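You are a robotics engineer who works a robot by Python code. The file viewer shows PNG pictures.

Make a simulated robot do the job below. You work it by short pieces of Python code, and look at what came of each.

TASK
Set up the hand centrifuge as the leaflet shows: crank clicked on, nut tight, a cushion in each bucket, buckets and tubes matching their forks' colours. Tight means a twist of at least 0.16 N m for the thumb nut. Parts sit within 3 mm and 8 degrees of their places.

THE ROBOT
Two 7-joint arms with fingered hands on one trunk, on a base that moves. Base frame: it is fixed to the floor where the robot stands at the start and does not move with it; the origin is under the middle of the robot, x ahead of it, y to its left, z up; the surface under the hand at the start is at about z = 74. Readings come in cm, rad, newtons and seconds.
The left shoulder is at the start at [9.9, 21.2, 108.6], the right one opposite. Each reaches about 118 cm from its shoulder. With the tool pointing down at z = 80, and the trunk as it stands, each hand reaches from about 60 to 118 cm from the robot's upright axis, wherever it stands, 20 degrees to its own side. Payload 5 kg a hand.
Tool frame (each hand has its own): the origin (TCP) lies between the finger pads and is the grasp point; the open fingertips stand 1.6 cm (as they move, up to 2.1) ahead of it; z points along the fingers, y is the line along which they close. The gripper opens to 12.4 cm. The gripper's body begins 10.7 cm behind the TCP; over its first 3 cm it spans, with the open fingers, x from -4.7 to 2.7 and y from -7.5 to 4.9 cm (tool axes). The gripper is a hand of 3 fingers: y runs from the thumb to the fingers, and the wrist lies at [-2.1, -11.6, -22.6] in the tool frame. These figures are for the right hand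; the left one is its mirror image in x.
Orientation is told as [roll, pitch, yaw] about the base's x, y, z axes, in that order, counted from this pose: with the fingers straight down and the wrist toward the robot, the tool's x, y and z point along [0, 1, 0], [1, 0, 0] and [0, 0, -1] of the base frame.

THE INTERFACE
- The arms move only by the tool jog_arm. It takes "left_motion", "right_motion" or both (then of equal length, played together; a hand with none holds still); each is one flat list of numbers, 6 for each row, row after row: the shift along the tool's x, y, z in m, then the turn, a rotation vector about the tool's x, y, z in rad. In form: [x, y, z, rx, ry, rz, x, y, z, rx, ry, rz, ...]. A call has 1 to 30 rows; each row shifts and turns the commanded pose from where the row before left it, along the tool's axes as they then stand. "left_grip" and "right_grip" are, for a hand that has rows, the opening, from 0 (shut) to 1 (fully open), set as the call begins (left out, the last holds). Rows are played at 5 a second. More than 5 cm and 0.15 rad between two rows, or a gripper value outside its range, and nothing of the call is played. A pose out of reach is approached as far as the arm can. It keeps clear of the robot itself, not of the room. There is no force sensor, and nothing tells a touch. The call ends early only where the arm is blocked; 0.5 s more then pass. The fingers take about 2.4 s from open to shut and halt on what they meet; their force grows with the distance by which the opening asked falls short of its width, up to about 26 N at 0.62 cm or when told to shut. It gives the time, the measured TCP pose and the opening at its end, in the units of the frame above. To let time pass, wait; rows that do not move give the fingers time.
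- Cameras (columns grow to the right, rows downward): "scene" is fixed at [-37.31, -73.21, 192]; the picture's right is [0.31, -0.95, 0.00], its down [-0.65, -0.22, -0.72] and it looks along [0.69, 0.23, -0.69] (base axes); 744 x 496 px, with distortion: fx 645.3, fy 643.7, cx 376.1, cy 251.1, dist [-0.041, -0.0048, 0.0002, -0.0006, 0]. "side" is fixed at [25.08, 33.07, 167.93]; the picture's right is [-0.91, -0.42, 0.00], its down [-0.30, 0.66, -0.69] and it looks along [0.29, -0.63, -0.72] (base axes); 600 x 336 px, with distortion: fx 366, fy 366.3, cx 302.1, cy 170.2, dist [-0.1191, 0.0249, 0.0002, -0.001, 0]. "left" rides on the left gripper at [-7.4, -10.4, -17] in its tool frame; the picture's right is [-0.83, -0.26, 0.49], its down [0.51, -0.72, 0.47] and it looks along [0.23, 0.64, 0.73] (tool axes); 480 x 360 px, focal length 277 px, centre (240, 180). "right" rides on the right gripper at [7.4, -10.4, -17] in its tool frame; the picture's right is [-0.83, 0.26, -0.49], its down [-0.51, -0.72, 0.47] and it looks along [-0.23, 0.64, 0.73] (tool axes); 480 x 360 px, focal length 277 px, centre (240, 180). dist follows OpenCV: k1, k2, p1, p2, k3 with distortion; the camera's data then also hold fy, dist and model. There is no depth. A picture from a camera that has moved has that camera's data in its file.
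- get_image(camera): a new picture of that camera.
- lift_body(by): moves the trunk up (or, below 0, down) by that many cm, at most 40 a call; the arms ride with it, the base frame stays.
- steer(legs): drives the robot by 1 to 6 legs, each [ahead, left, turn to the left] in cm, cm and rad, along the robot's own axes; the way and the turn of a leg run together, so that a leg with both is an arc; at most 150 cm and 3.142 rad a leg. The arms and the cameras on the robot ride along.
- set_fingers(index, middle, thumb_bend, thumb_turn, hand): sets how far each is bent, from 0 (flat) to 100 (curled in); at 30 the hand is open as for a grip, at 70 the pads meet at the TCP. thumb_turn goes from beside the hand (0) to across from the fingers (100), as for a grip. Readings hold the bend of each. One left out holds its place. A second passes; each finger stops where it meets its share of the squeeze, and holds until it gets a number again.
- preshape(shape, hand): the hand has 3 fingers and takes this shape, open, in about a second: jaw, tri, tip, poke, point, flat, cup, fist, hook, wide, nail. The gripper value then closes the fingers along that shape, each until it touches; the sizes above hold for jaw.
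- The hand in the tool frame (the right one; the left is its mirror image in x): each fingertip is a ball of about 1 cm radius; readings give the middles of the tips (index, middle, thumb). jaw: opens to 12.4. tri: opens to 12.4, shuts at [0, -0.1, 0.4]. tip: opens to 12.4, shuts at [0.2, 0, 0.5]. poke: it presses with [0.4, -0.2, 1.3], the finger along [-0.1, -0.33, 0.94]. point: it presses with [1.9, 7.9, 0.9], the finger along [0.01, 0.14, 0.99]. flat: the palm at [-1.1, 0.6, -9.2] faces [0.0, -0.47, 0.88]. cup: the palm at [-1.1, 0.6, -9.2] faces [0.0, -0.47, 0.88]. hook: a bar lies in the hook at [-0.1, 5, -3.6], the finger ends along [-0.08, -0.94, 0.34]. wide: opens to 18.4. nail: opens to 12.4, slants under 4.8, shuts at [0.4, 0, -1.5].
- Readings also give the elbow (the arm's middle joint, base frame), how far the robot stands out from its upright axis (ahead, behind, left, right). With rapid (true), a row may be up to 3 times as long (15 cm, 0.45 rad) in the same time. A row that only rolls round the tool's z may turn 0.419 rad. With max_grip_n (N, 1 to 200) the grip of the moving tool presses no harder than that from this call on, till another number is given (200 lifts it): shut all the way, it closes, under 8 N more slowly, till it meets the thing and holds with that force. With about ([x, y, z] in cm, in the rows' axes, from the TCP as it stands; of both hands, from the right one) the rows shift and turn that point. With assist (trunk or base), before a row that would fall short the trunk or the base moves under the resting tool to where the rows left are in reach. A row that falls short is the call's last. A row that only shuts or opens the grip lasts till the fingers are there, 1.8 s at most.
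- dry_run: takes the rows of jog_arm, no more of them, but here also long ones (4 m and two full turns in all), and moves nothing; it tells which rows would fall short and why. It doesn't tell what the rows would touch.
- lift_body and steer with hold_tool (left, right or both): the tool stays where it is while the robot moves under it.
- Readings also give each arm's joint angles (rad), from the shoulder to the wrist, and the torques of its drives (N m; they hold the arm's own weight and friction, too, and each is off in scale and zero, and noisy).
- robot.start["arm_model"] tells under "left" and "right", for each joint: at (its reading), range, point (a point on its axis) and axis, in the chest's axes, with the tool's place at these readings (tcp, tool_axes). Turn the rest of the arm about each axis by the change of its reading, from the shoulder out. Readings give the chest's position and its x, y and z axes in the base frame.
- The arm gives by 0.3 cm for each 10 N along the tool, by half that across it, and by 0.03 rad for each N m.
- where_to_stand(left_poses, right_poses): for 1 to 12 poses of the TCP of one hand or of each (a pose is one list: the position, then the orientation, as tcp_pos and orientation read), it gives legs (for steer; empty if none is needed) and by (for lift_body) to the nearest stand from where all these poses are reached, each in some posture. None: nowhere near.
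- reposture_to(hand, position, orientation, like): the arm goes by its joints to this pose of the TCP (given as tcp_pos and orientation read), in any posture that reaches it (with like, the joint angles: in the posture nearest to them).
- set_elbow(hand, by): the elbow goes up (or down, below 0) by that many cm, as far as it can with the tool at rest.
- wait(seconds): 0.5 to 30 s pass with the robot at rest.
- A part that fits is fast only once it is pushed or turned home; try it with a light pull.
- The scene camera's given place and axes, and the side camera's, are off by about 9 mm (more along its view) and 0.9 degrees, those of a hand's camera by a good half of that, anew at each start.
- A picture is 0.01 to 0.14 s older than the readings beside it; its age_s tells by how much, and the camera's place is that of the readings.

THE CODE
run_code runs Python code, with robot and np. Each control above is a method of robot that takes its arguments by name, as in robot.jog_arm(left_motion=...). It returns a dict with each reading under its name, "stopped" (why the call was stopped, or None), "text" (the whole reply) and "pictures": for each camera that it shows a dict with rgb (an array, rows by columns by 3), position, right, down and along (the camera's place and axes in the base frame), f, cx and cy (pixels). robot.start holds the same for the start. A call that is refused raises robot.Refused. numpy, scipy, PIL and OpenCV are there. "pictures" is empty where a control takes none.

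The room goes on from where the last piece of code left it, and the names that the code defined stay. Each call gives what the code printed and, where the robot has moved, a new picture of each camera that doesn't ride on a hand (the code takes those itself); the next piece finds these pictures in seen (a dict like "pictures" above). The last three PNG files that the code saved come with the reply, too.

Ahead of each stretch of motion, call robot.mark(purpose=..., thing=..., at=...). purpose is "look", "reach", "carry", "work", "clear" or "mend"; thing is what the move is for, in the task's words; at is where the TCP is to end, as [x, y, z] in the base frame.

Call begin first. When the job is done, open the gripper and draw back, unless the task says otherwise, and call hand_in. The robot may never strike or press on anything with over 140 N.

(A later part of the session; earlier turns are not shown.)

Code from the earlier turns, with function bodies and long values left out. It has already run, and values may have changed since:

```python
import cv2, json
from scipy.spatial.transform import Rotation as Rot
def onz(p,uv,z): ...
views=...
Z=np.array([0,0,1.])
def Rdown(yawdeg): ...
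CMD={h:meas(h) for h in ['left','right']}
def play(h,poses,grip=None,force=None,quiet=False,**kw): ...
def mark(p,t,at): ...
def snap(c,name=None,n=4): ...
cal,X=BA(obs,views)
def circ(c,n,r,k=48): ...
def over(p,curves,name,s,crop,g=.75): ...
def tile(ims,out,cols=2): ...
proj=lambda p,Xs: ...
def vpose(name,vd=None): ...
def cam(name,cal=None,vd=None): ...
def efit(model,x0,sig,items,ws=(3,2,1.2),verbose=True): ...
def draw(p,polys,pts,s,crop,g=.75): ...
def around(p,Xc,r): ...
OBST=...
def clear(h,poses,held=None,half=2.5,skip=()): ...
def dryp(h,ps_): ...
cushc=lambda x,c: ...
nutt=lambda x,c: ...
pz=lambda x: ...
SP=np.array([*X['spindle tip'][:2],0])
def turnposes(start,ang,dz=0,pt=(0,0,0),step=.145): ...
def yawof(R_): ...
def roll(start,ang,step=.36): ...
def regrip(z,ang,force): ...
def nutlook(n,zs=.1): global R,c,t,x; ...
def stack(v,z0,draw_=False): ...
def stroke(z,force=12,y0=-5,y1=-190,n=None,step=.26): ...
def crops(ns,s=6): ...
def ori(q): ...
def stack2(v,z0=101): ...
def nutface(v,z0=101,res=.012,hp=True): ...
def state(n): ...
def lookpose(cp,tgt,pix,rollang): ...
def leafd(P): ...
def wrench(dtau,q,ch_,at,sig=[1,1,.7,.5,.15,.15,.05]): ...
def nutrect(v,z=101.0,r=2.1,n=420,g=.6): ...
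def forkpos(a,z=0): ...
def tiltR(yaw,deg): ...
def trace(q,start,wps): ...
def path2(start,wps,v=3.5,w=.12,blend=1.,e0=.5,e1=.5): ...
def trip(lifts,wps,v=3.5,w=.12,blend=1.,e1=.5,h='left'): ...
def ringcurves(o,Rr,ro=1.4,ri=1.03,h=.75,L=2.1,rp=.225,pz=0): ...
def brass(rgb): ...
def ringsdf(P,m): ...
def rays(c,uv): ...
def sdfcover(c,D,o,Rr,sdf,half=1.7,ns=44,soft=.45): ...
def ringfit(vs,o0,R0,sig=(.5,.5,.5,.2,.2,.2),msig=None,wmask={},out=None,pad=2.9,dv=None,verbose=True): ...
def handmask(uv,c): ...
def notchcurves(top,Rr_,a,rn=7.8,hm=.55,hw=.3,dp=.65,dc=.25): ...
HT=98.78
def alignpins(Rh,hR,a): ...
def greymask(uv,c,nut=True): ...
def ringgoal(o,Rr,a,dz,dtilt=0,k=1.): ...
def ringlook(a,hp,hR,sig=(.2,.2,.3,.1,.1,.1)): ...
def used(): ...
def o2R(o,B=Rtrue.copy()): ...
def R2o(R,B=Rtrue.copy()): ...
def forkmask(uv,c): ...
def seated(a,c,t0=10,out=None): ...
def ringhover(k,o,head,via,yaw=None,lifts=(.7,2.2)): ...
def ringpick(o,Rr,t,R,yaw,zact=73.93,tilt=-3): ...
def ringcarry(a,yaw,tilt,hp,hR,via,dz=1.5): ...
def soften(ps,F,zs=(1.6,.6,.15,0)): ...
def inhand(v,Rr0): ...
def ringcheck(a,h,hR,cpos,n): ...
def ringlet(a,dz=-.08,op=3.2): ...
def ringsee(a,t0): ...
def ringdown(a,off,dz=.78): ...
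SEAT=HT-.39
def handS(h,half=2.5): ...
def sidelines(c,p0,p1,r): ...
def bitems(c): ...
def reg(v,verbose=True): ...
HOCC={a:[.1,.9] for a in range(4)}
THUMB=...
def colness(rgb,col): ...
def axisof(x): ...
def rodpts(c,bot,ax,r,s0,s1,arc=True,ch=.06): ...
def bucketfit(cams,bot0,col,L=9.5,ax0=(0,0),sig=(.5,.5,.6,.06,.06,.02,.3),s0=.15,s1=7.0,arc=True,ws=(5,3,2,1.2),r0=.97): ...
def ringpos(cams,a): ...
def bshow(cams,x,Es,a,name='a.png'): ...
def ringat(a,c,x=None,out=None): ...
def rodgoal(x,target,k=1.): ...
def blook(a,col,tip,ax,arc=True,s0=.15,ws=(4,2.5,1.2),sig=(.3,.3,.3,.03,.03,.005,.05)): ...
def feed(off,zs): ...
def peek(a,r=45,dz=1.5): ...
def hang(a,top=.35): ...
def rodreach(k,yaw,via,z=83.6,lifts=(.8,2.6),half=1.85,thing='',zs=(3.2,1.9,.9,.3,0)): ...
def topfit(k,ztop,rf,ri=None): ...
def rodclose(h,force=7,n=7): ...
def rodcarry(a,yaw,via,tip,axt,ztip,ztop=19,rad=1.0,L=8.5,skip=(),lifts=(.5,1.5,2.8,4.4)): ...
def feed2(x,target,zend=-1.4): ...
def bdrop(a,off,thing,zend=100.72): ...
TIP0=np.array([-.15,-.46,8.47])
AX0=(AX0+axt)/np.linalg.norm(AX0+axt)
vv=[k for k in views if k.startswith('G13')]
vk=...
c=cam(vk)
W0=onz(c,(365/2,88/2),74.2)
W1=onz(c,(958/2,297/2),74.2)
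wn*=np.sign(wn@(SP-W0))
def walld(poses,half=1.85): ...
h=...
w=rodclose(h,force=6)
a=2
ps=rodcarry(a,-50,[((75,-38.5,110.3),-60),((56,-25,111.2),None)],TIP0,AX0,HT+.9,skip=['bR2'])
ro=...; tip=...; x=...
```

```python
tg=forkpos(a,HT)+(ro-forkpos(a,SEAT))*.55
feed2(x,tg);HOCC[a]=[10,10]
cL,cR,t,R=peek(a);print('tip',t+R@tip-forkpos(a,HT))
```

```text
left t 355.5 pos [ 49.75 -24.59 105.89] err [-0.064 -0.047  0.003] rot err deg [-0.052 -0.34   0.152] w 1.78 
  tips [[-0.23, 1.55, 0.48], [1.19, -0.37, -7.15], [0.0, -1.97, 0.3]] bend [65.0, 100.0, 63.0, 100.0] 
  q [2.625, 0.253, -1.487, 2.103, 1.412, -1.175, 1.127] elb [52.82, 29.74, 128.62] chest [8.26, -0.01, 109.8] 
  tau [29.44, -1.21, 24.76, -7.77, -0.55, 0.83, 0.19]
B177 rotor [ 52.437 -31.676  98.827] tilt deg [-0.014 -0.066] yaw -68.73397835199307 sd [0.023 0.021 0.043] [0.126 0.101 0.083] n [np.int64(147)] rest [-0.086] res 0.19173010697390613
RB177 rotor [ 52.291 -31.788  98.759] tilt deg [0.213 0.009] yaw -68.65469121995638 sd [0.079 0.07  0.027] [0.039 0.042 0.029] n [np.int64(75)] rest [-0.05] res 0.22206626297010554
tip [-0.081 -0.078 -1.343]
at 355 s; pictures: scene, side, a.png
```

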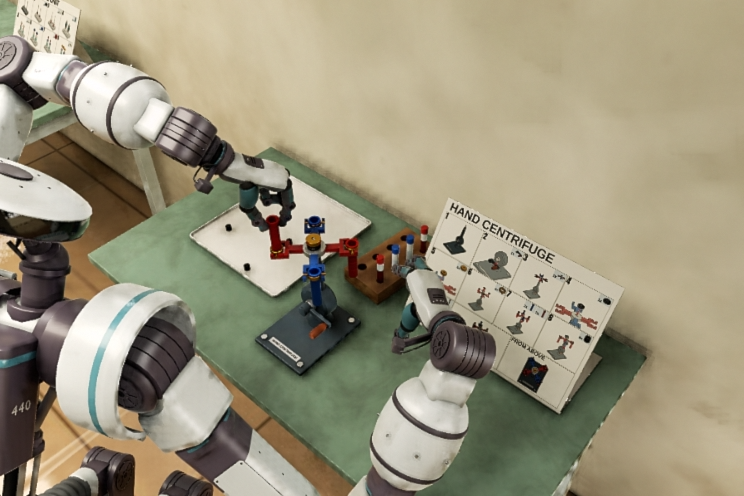

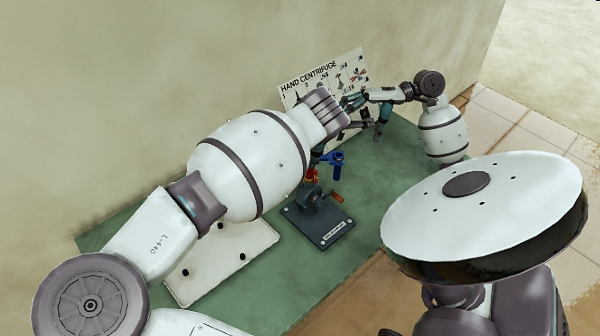

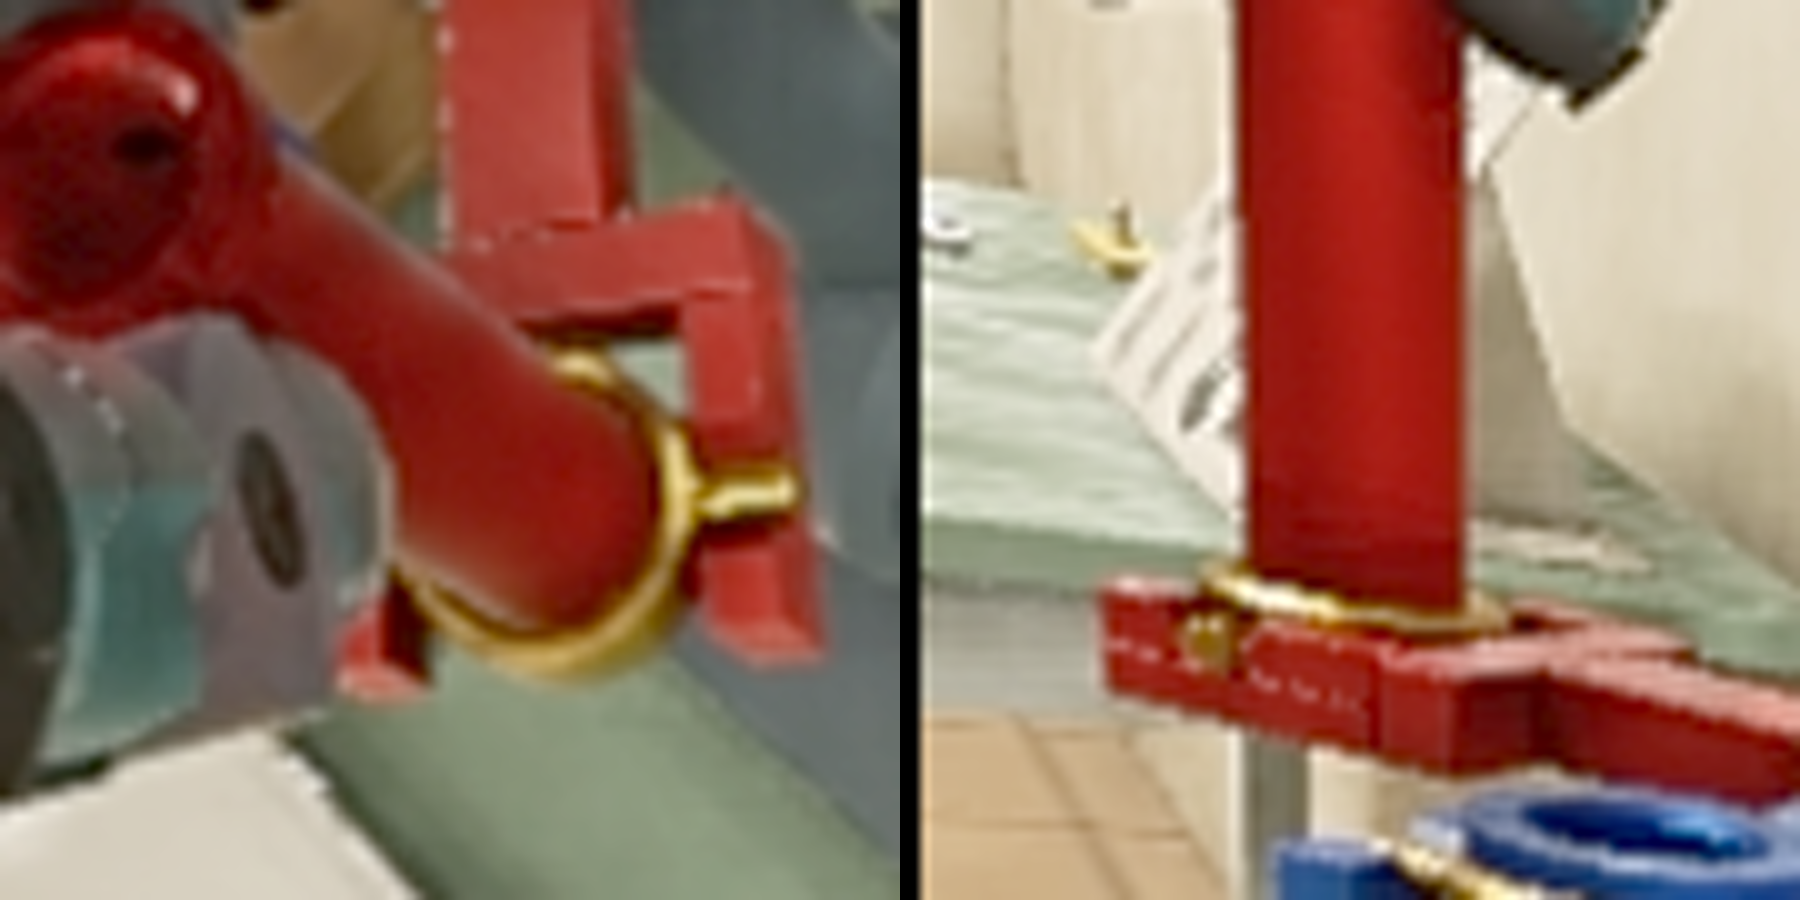

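```python
import inspect
cL,cR,t,R=bdrop(2,(-.03,-.03),'red bucket',100.68)
print(t,R)
```

```text
left t 357.3 pos [ 49.83 -24.57 100.77] err [-0.014 -0.057  0.056] rot err deg [-0.052 -0.34   0.152] w 1.78 
  tips [[-0.23, 1.55, 0.48], [1.19, -0.37, -7.15], [0.0, -1.97, 0.3]] bend [65.0, 100.0, 63.0, 100.0] 
  q [2.58, 0.244, -1.552, 2.143, 1.309, -1.143, 1.187] elb [53.64, 29.47, 126.13] chest [8.32, 0.02, 109.82] 
  tau [29.24, -1.57, 23.57, -9.03, -0.72, 0.26, 0.4]
left t 359.0 pos [ 49.85 -24.57 100.76] err [ 0.006 -0.057  0.046] rot err deg [-0.052 -0.34   0.152] w 3.63 
  tips [[-0.07, 2.78, 0.47], [1.2, -0.44, -5.76], [0.0, -2.93, 0.27]] bend [57.0, 93.0, 58.0, 100.0] 
  q [2.58, 0.244, -1.552, 2.143, 1.309, -1.143, 1.187] elb [53.68, 29.26, 126.15] chest [8.33, 0.02, 109.82] 
  tau [29.97, -1.39, 23.16, -7.23, -0.68, 0.75, 0.05]
B179 rotor [ 52.393 -31.64   98.737] tilt deg [-0.086  0.066] yaw -68.80946246269228 sd [0.02  0.021 0.029] [0.11  0.116 0.08 ] n [np.int64(137)] rest [-0.117] res 0.1877234922808331
RB179 rotor [ 52.225 -31.869  98.796] tilt deg [ 0.221 -0.014] yaw -68.65846618307869 sd [0.083 0.071 0.027] [0.04  0.046 0.03 ] n [np.int64(77)] rest [-0.032] res 0.22484470624948216
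[ 49.865 -24.605 100.814] [[ 0.762  0.648  0.025]
 [ 0.648 -0.761 -0.03 ]
 [ 0.     0.039 -0.999]]
at 359 s; pictures: scene, side, a.png
```

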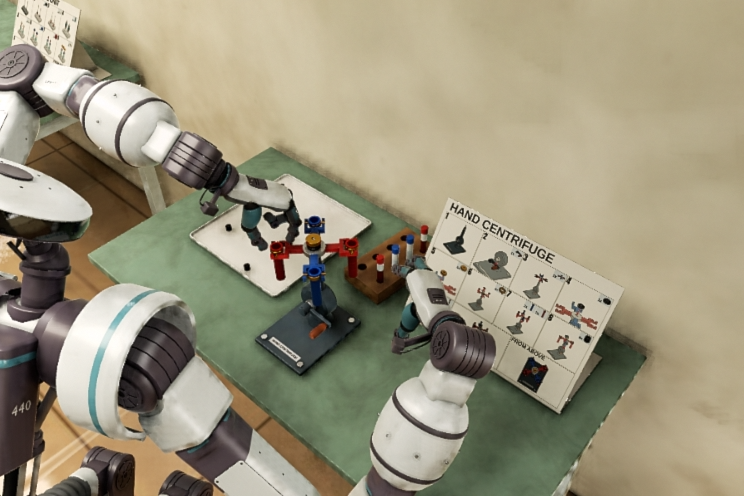

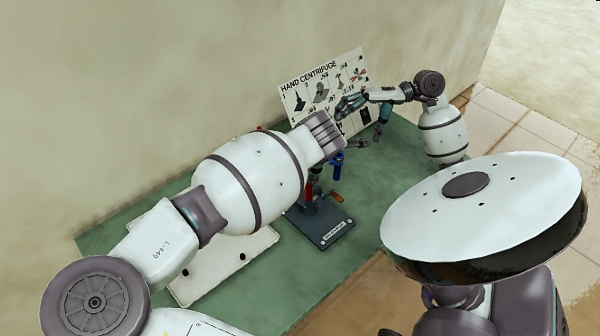

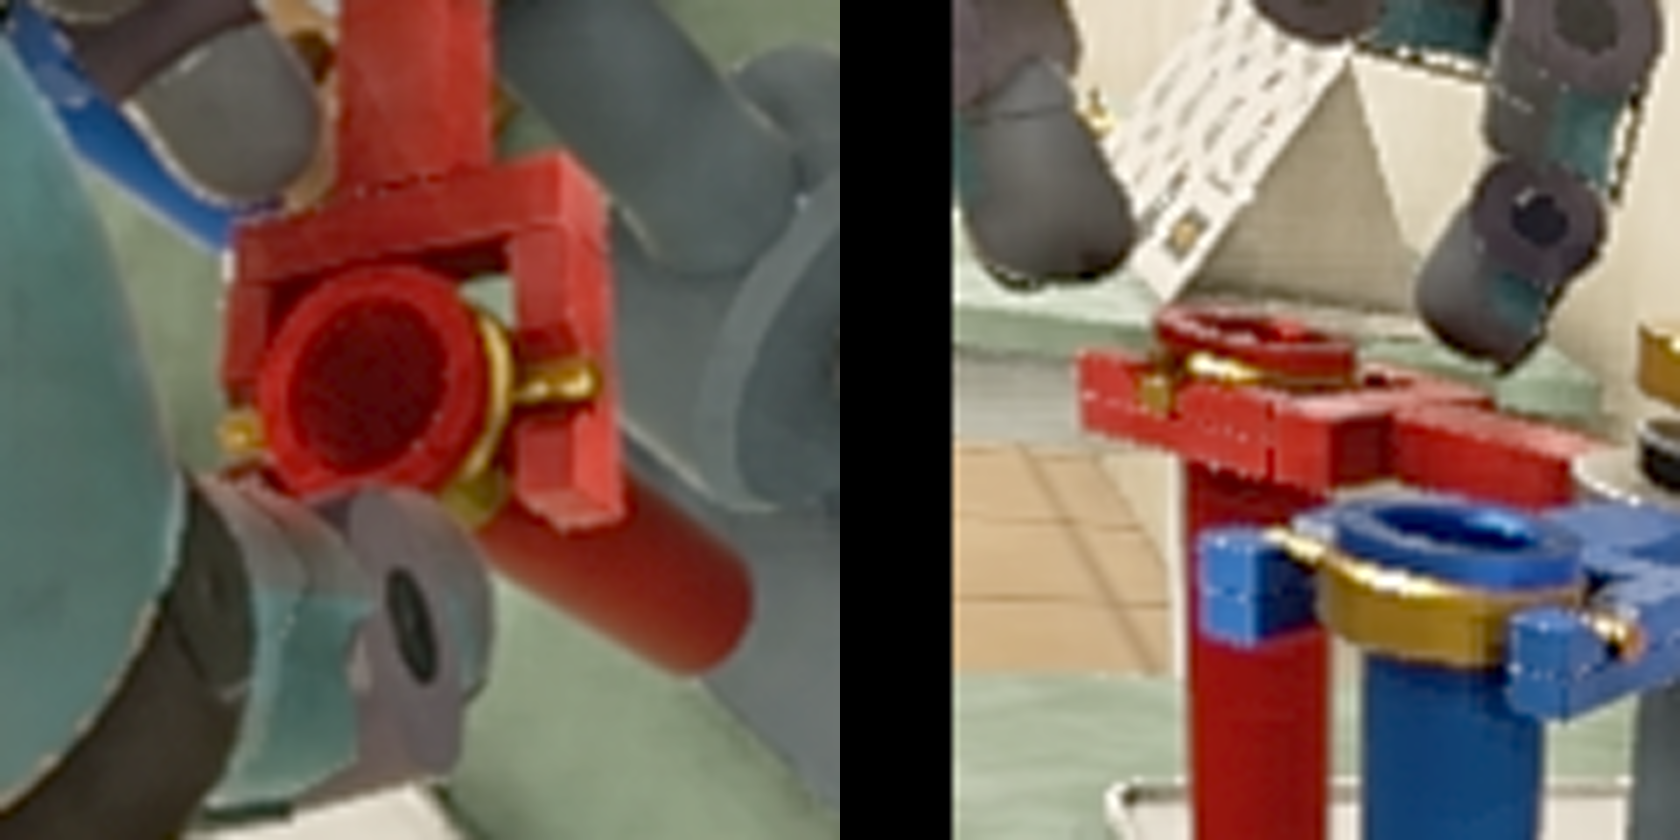

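```python
from PIL import Image
snap('scene','S300',n=6);snap('left','L300',n=4)
c=cam('S300')
im=c['rgb'] if 'rgb' in c else None
print(c.keys())
Image.fromarray(np.clip(im[160:320,170:450],0,255).astype(np.uint8)).resize((1680,960),Image.BICUBIC).save('a.png')
Image.fromarray(np.clip(cam('L300')['rgb'],0,255).astype(np.uint8)).resize((1440,1080),Image.BICUBIC).save('b.png')
```

```text
dict_keys(['position', 'right', 'down', 'along', 'f', 'cx', 'cy', 'fy', 'dist', 'model', 'age_s', 'rgb'])
at 359 s; pictures: a.png, b.png
```

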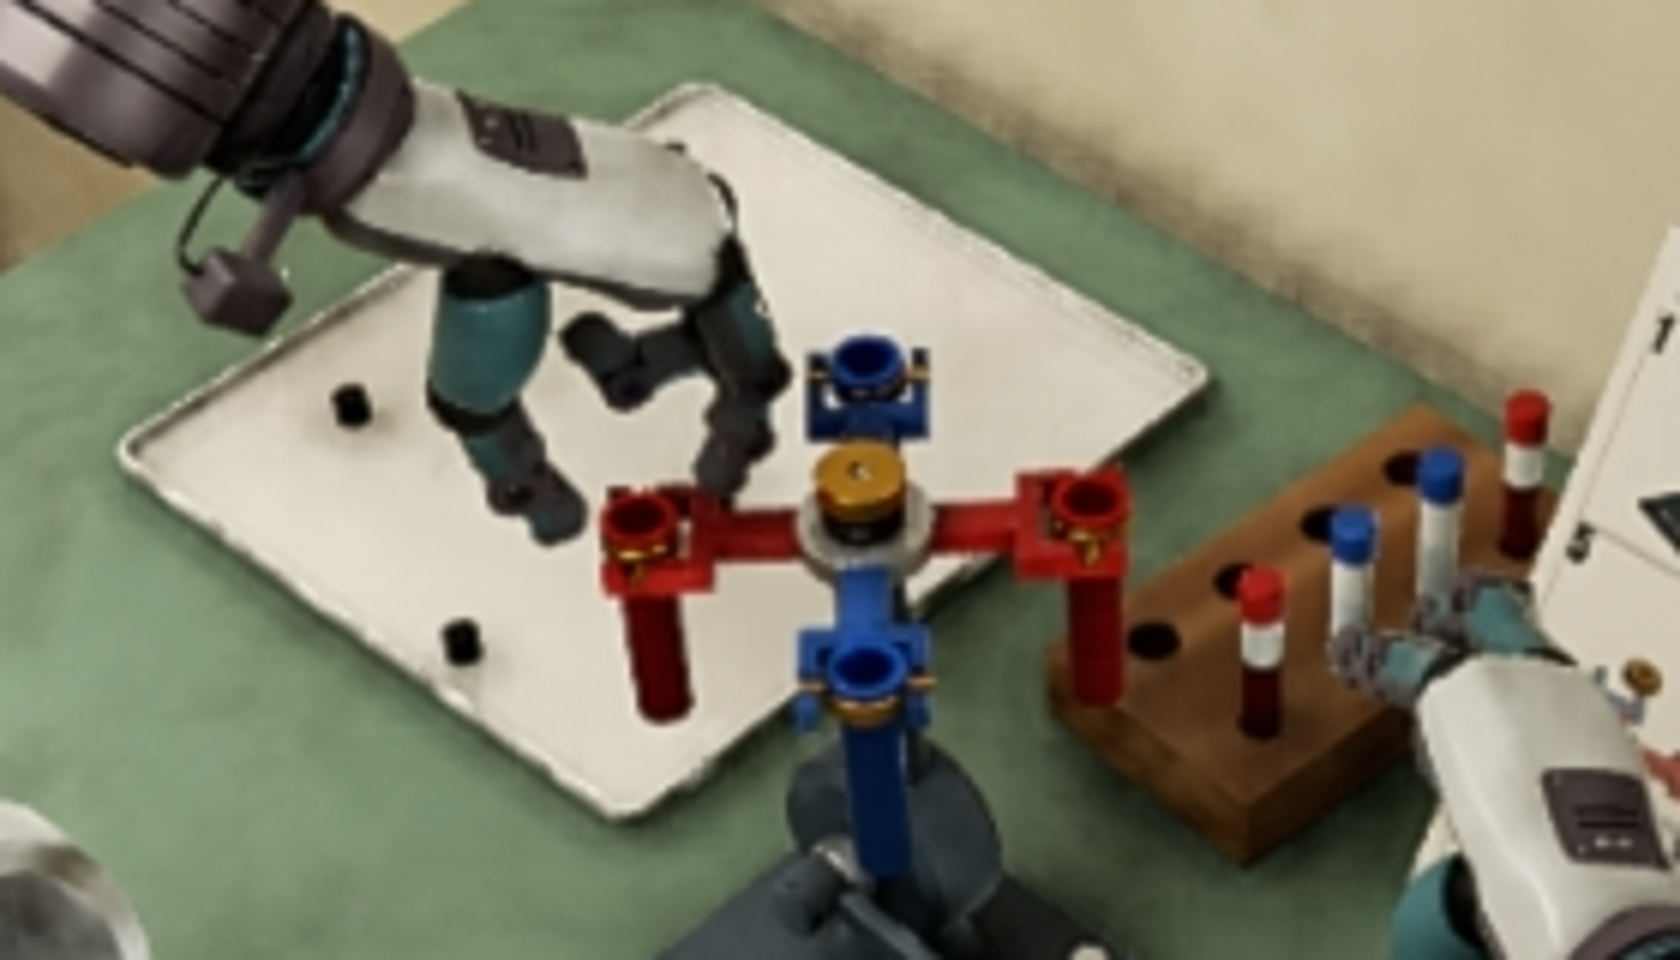

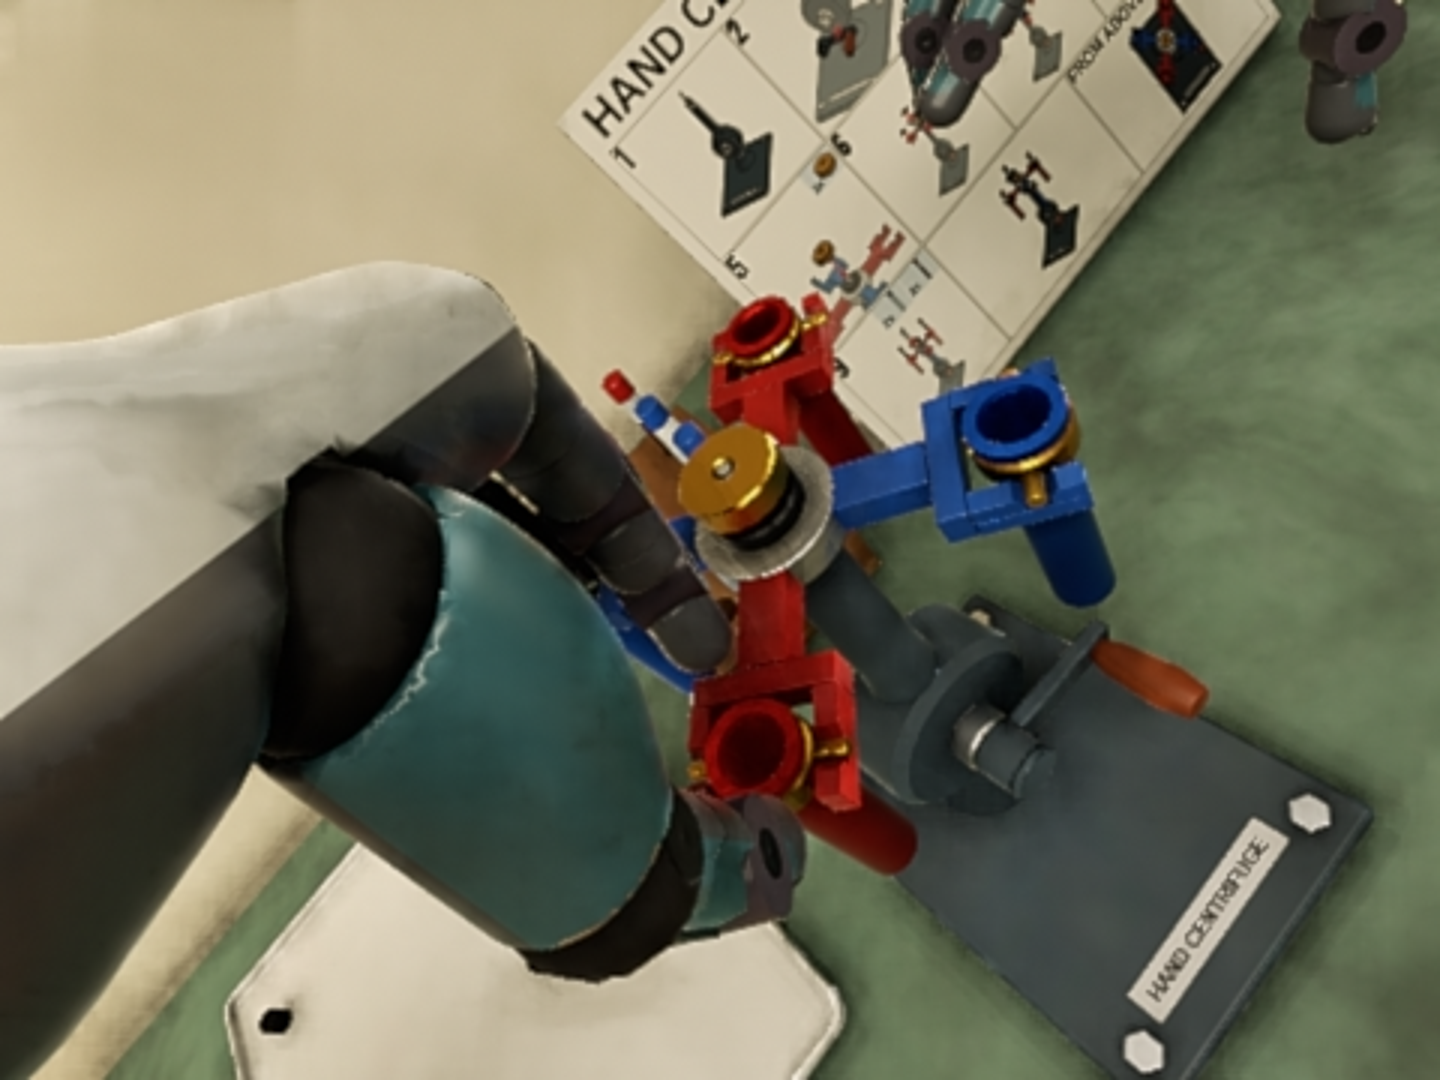

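```python
res=[]
for v,(cn,p,m) in views.items():
    if cn!='left': continue
    try: c=cam(v)
    except Exception as e: continue
    for k in ['cushA','cushB','cushC','cushD']:
        d=X[k]-c['position']
        if d@c['along']<5: continue
        uv=proj(c,X[k])[0]
        if 10<uv[0]<470 and 10<uv[1]<350 and cv2.pointPolygonTest(THUMB,(float(uv[0]),float(uv[1])),False)<0 and (uv[0]>230 or uv[1]>320 or uv[1]<80): res.append((np.linalg.norm(d),v,k,uv))
res.sort(key=lambda r:r[0])
ims=[]
for d,v,k,uv in res[:12]:
    print(round(d,1),v,k,uv)
    ims.append(over(cam(v),[],None,10,around(cam(v),X[k],22),g=.5))
tile(ims,'a.png',cols=4)
```

```text
15.3 G3 cushD [358.894 336.021]
15.4 G2 cushD [359.59  336.671]
16.1 L21 cushA [296.234 302.57 ]
16.7 L20 cushA [296.781 309.113]
17.8 G5 cushD [366.635 339.4  ]
17.8 G4 cushD [366.552 339.458]
18.1 G1 cushD [364.756 339.31 ]
19.1 L22 cushA [313.672 310.707]
21.3 G0 cushD [378.193 334.504]
22.8 L19 cushA [300.024 332.969]
23.0 L29 cushD [251.039 309.198]
24.3 L27 cushD [255.678 316.145]
at 359 s; pictures: a.png
```

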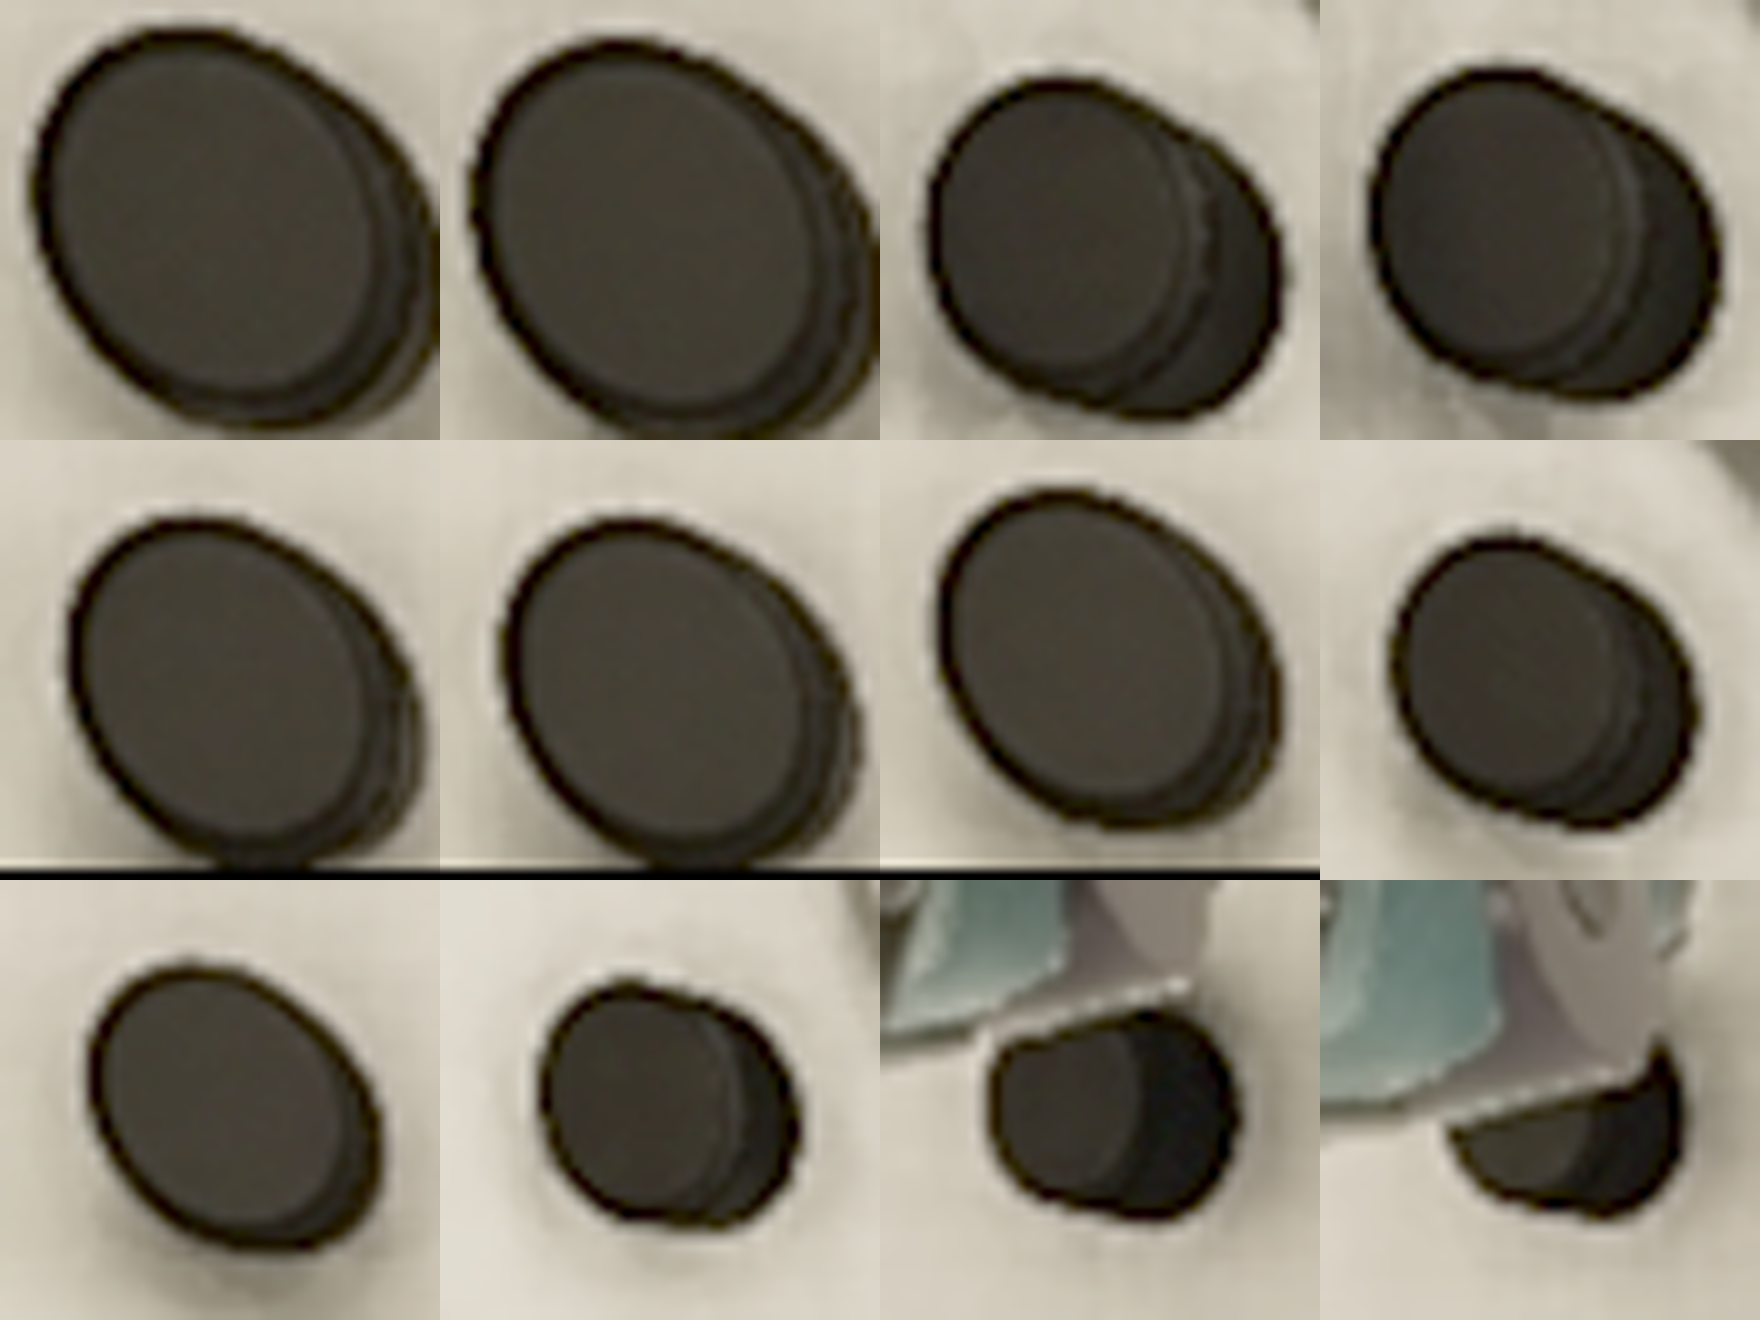

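```python
print(TIP0,AX0)
def Rlev(yaw,axt=None):
    axt=AX0 if axt is None else axt
    Rp=Rdown(yaw);return Rot.align_vectors([Z],[Rp@axt])[0].as_matrix()@Rp
print(np.degrees(Rot.from_matrix(Rdown(-50).T@Rlev(-50)).as_rotvec()))
for a in range(4):
    for yaw in(-40,-55,-70,-90,-110,-130):
        P=[(forkpos(a,100.6),Rdown(yaw))]
        cl=clear('left',P,half=1.7,skip=['bk%d'%a,'pr%d1'%a,'pr%d-1'%a,'bar%d'%a,'arm%d'%a])
        ok=dryp('left',[(CMD['left'][0]+Z*4,CMD['left'][1]),(P[0][0]+Z*4,P[0][1]),P[0]])
        print(a,yaw,ok,[(c_[0][0],c_[1][1]) for c_ in cl[:3]])
for yaw in(-10,-25,-40,-55):
    P=[(X['cushC']*[1,1,0]+Z*76.2,Rdown(yaw))]
    print('C',yaw,dryp('left',[(np.array([60,-15,105.]),CMD['left'][1]),(P[0][0]+Z*6,P[0][1]),P[0]]),walld(P))
print(robot.start['arm_model']['left'])
```

```text
[-0.15 -0.46  8.47] [ 0.     0.047 -0.999]
[-2.714  0.012  0.   ]
0 -40 True [(1.8, 'nut'), (2.8, 'stud'), (3.2, 'column')]
0 -55 True [(1.1, 'nut'), (2.0, 'stud'), (2.9, 'column')]
0 -70 True [(0.9, 'nut'), (1.8, 'stud'), (2.8, 'column')]
0 -90 True [(1.4, 'nut'), (2.5, 'stud'), (3.1, 'column')]
0 -110 True [(2.6, 'nut'), (3.7, 'column'), (3.7, 'stud')]
0 -130 True [(3.8, 'nut'), (4.0, 'pr1-1'), (4.1, 'bar1')]
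1 -40 True [(3.8, 'nut'), (4.0, 'pr2-1'), (4.1, 'bar2')]
1 -55 True [(4.5, 'bar2'), (4.5, 'nut'), (4.5, 'pr2-1')]
1 -70 True [(4.6, 'bar0'), (4.6, 'pr01'), (5.1, 'bar2')]
1 -90 True [(3.6, 'bar0'), (3.6, 'pr01'), (4.1, 'nut')]
1 -110 True [(2.7, 'nut'), (3.2, 'bar0'), (3.2, 'pr01')]
1 -130 True [(1.5, 'nut'), (2.8, 'column'), (2.8, 'stud')]
2 -40 True [(1.5, 'nut'), (2.6, 'stud'), (2.7, 'column')]
2 -55 True [(0.9, 'nut'), (1.9, 'stud'), (2.2, 'column')]
2 -70 True [(0.8, 'nut'), (1.9, 'stud'), (2.2, 'column')]
2 -90 True [(1.5, 'nut'), (2.7, 'column'), (2.7, 'stud')]
2 -110 True [(2.8, 'nut'), (3.2, 'bar3'), (3.2, 'pr3-1')]
2 -130 True [(3.6, 'pr3-1'), (3.7, 'bar3'), (4.1, 'nut')]
3 -40 True [(3.6, 'pr0-1'), (3.7, 'bar0'), (4.1, 'nut')]
3 -55 True [(4.4, 'bar0'), (4.4, 'pr0-1'), (4.8, 'nut')]
3 -70 True [(4.9, 'pr21'), (5.0, 'bar2'), (5.1, 'nut')]
3 -90 True [(4.2, 'nut'), (4.2, 'pr21'), (4.3, 'bar2')]
3 -110 True [(3.1, 'nut'), (3.7, 'column'), (3.8, 'pr21')]
3 -130 True [(1.8, 'nut'), (2.6, 'stud'), (3.1, 'column')]
C -10 True 5.946287775187505
C -25 True 5.967920946280707
C -40 True 5.919067370720622
C -55 True 6.051024477276975
{'at': [2.10888, 0.06423, -0.86149, 1.53606, 0.70878, -2.0101, 0.98576], 'range': [[-1.15192, 2.96706], [-0.40143, 2.56563], [-2.56563, 2.56563], [0.03491, 2.51327], [-2.86234, 2.86234], [-2.00713, 2.00713], [-3.00197, 3.00197]], 'point': [[2.0, 12.79, 0.0], [2.0, 21.17, 0.0], [14.3, 22.09, 7.34], [41.94, 21.52, 26.57], [41.35, 11.18, 36.83], [33.48, -11.48, 54.89], [38.75, -11.48, 53.3]], 'axis': [[0.0, -1.0, 0.0], [-0.5125, 0.0, 0.8587], [-0.8569, -0.0641, -0.5115], [0.4248, -0.6499, -0.6302], [0.2621, 0.7546, -0.6015], [-0.2415, -0.5522, -0.798], [-0.9571, -0.0001, 0.2898]], 'slides': [False, False, False, False, False, False, False], 'tcp':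 [56.13, -13.61, 43.52], 'tool_axes': [[-0.0001, 1.0, 0.0001], [0.8074, 0.0, 0.59], [0.59, 0.0002, -0.8074]]}
at 359 s; pictures: scene, side
```

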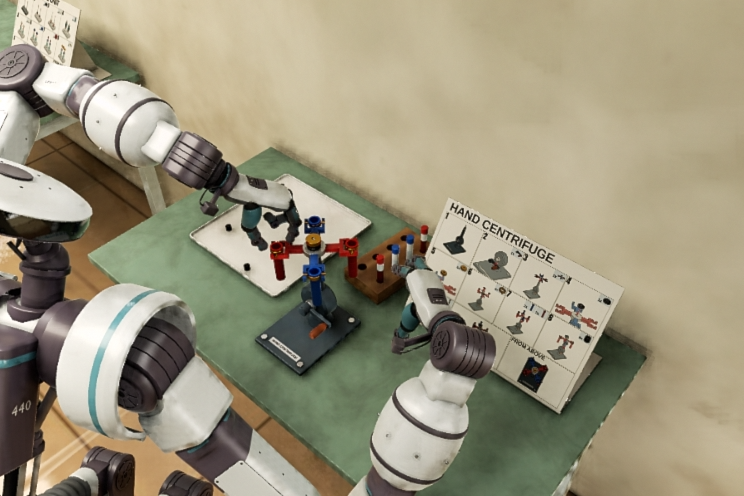

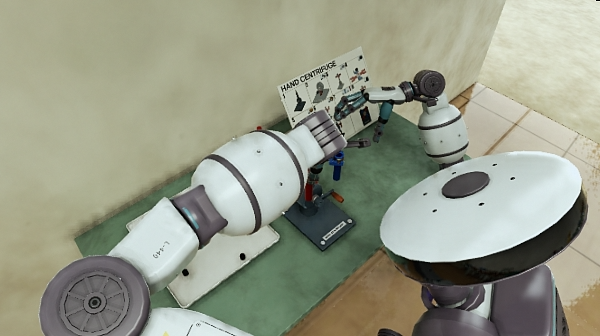

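```python
PIN=np.array([-.12,-.15,.4])   # pinch centre in the tool frame
def creach(k,yaw,via,z=77.0,lifts=(.8,2.4),up=(9,4.9),zs=(3.2,1.9,.9,.3,0)):
    Rg=Rlev(yaw);pg=(X[k]-Rg@PIN)*[1,1,0]+Z*z+[-.03,.03,0]
    ps=trip(lifts,via+[(pg+Z*u,Rg) for u in up],v=3.8,w=.13,e1=.7)
    ps=ps+[(pg+Z*q,Rg) for q in zs]
    cl=clear('left',ps[len(lifts):],half=1.85);print(len(ps),[(c_[0],c_[1][1]) for c_ in cl[:4]],'wall',round(walld(ps),1))
    return ps if dryp('left',ps) and cl[0][0][0]>.4 else None
def cfit(k):
    v='C%d'%len(views);snap('left',v,n=6);c=cam(v);t,R=vpose(v)
    full=lambda x:np.r_[x[0],x[1],76.02,x[2],1.45]
    kp=lambda c_,n:np.array([cv2.pointPolygonTest(THUMB,(float(u),float(w)),True)<-1 for u,w in c_])
    its=[dict(cam=c,curve=lambda x,c:ori(cushc(full(x),c)),pol=1,keep=kp,thr=25)]
    x,Es=efit(None,np.r_[X[k][:2],.77],[.3,.3,.03],its,ws=(6,3,1.5),verbose=False);o=full(x)[:3];h=R.T@(o-t)
    print(k,'top',o,'r',x[2].round(3),'in tool',h,'hand err',t-CMD['left'][0],[len(E) for E in Es])
    Image.fromarray(draw(c,[its[0]['curve'](x,c),proj(c,circ(o,Z,x[2]-.08))],Es,8,(190,180,310,290),g=.55)).save('a.png');return o,t,R
R0=CMD['left'][1]
ps=creach('cushB',-48,[(np.array([55,-20,104.]),R0),(np.array([68,-15,96.]),Rlev(-48))])
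if ps:
    mark('reach','cushion',ps[-1][0]);play('left',ps,grip=3.5/12.4,force=200);o,t,R=cfit('cushB')
```

```text
18 [((1.0, 15), 'table'), ((3.6, 0), 'bar2'), ((3.6, 0), 'pr2-1'), ((3.7, 0), 'bk2')] wall 20.8
left t 363.0 pos [ 74.96 -14.34  76.9 ] err [ 0.234 -0.122 -0.1  ] rot err deg [-0.026  0.146 -0.077] w 3.47 
  tips [[-0.08, 2.72, 0.52], [1.2, -0.44, -5.76], [-0.04, -2.79, 0.35]] bend [58.0, 93.0, 58.0, 100.0] 
  q [2.194, 0.429, -1.77, 1.772, 1.075, -0.798, 0.728] elb [54.93, 37.87, 107.86] chest [8.38, 0.01, 109.88] 
  tau [40.19, -6.99, 26.3, -2.24, 0.04, 1.02, 0.18]
cushB top [ 74.56  -14.213  76.02 ] r 0.782 in tool [-0.194 -0.342  0.844] hand err [ 0.181 -0.09  -0.121] [43]
at 363 s; pictures: scene, side, a.png
```

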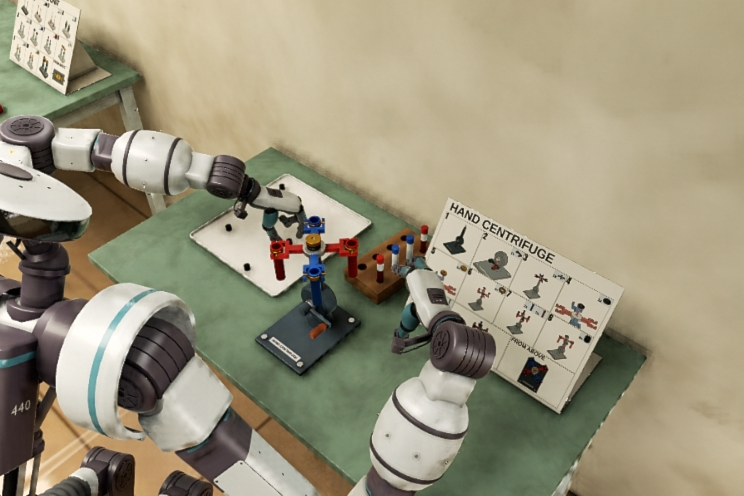

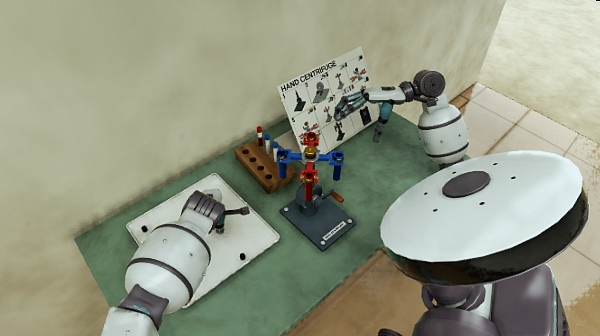

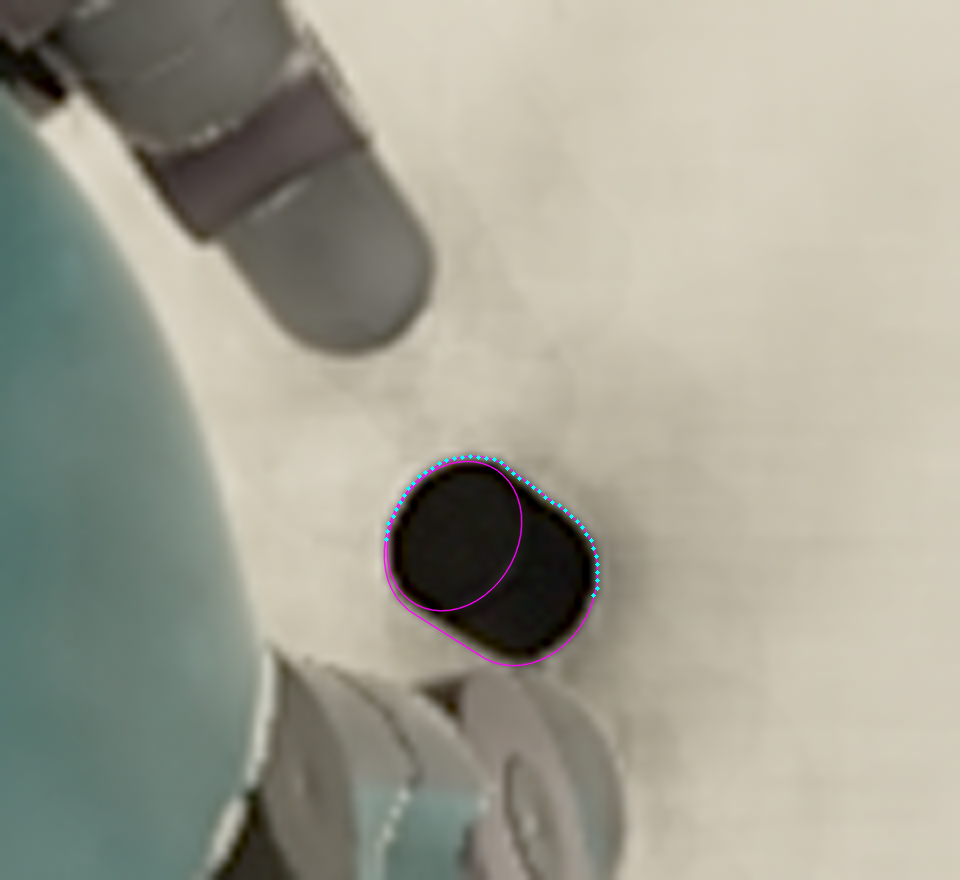

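```python
def cgrab(o,t,R,z=76.2,force=5,n=6):
    p,Rg=CMD['left'];d=(o-(t+R@PIN))*[1,1,0]+Z*(z-t[2])
    play('left',[(p+d*[.8,.8,.6],Rg),(p+d,Rg)],grip=2.6/12.4,quiet=True)
    v='C%d'%len(views);snap('left',v,n=2);t2,R2=vpose(v);print('before closing: z',t2[2].round(2),'off',(R2.T@((o-(t2+R2@PIN))*[1,1,0])).round(2))
    play('left',[CMD['left']]*n,grip=0,force=force)
    v='C%d'%len(views);snap('left',v,n=8);t2,R2=vpose(v);c=cam(v);h=R2.T@(o-t2);print('top in tool',h,'z',t2[2])
    over(c,[circ(o,Z,.7),circ(o-Z*1.45,Z,.7)],'a.png',8,(190,180,310,290),g=.5)
    return h
h=cgrab(o,t,R)
```

```text
before closing: z 76.38 off [0.07 0.16 0.01]
left t 366.0 pos [ 74.62 -14.18  76.4 ] err [ 0.064 -0.04   0.079] rot err deg [-0.026  0.146 -0.077] w 0.84 
  tips [[-0.19, 1.53, 0.58], [1.29, -0.36, -6.76], [-0.06, -1.6, 0.37]] bend [65.0, 99.0, 67.0, 100.0] 
  q [2.183, 0.433, -1.772, 1.775, 1.061, -0.796, 0.735] elb [54.74, 37.95, 107.12] chest [8.37, -0.0, 109.88] 
  tau [39.4, -4.55, 24.59, -1.68, -0.12, 1.11, 0.23]
top in tool [-0.043 -0.004  0.366] z 76.38546668282751
at 366 s; pictures: scene, side, a.png
```

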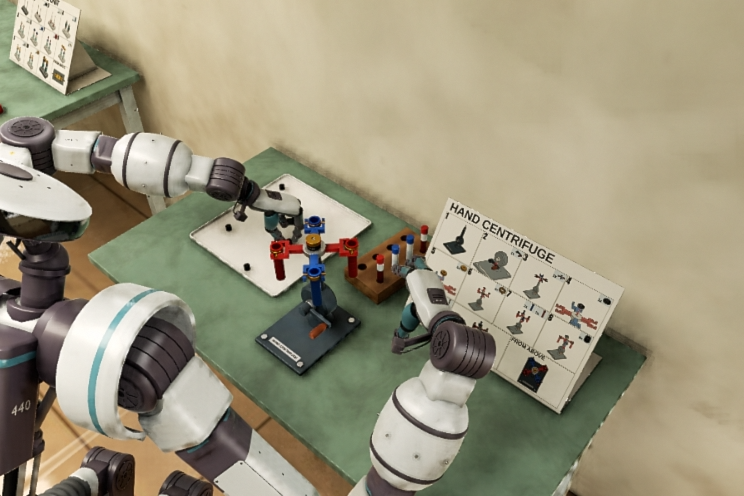

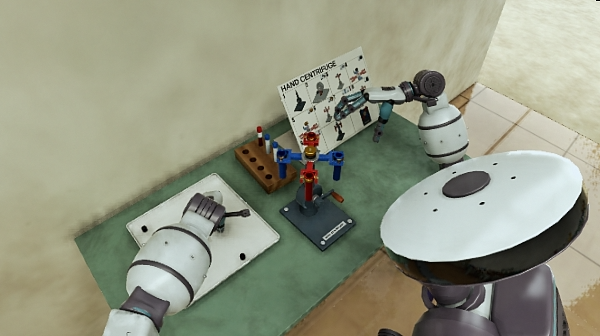

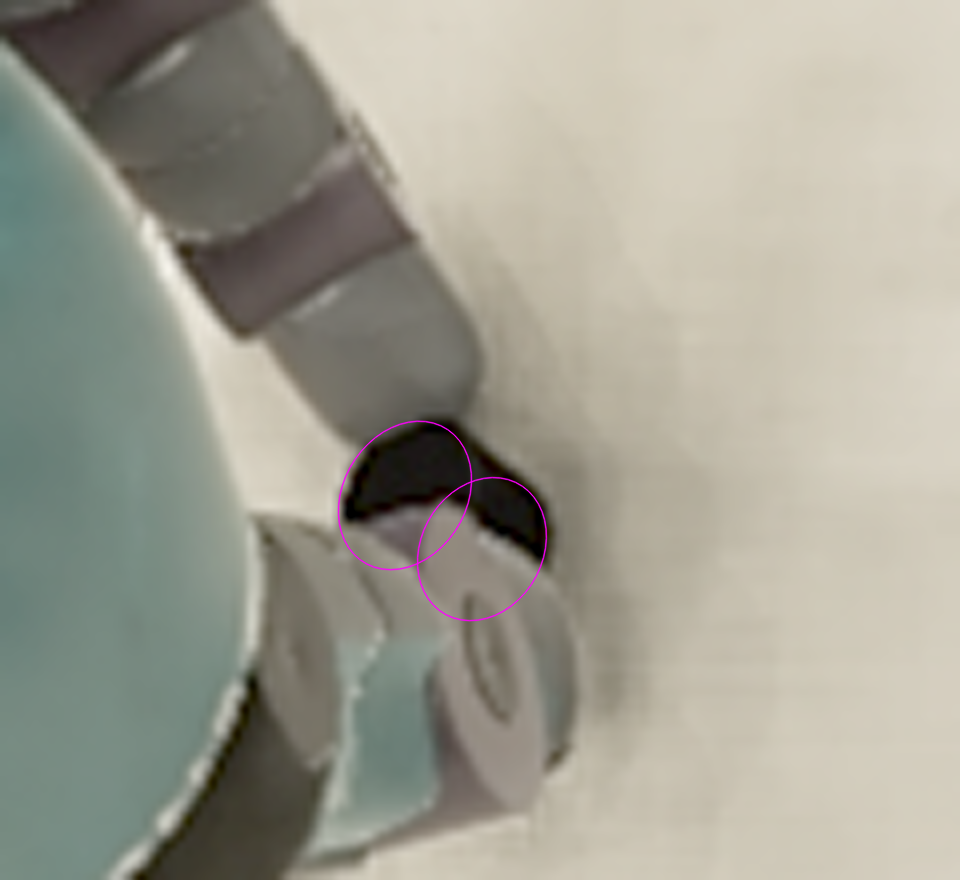

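```python
p,Rg=CMD['left'];mark('carry','cushion',forkpos(2,101.5))
play('left',[(p+Z*z,Rg) for z in(.4,1.1,1.8)])
v='C%d'%len(views);snap('left',v,n=8);t2,R2=vpose(v);c=cam(v);o2=t2+R2@h
a_=over(c,[circ(o2,Z,.7),circ(o2-Z*1.45,Z,.7)],None,12,(220,210,290,280),g=.45)
b_=over(c,[],None,12,(220,210,290,280),g=.45);tile([a_,b_],'a.png')
```

```text
left t 367.0 pos [ 74.6  -14.09  78.15] err [0.044 0.05  0.029] rot err deg [ 0.012  0.103 -0.074] w 0.84 
  tips [[-0.19, 1.53, 0.58], [1.29, -0.36, -6.76], [-0.06, -1.6, 0.37]] bend [65.0, 99.0, 67.0, 100.0] 
  q [2.203, 0.436, -1.756, 1.784, 1.089, -0.815, 0.723] elb [54.93, 38.13, 108.11] chest [8.37, -0.0, 109.88] 
  tau [38.52, -5.41, 27.02, -2.67, 0.03, 1.05, 0.13]
at 367 s; pictures: scene, side, a.png
```

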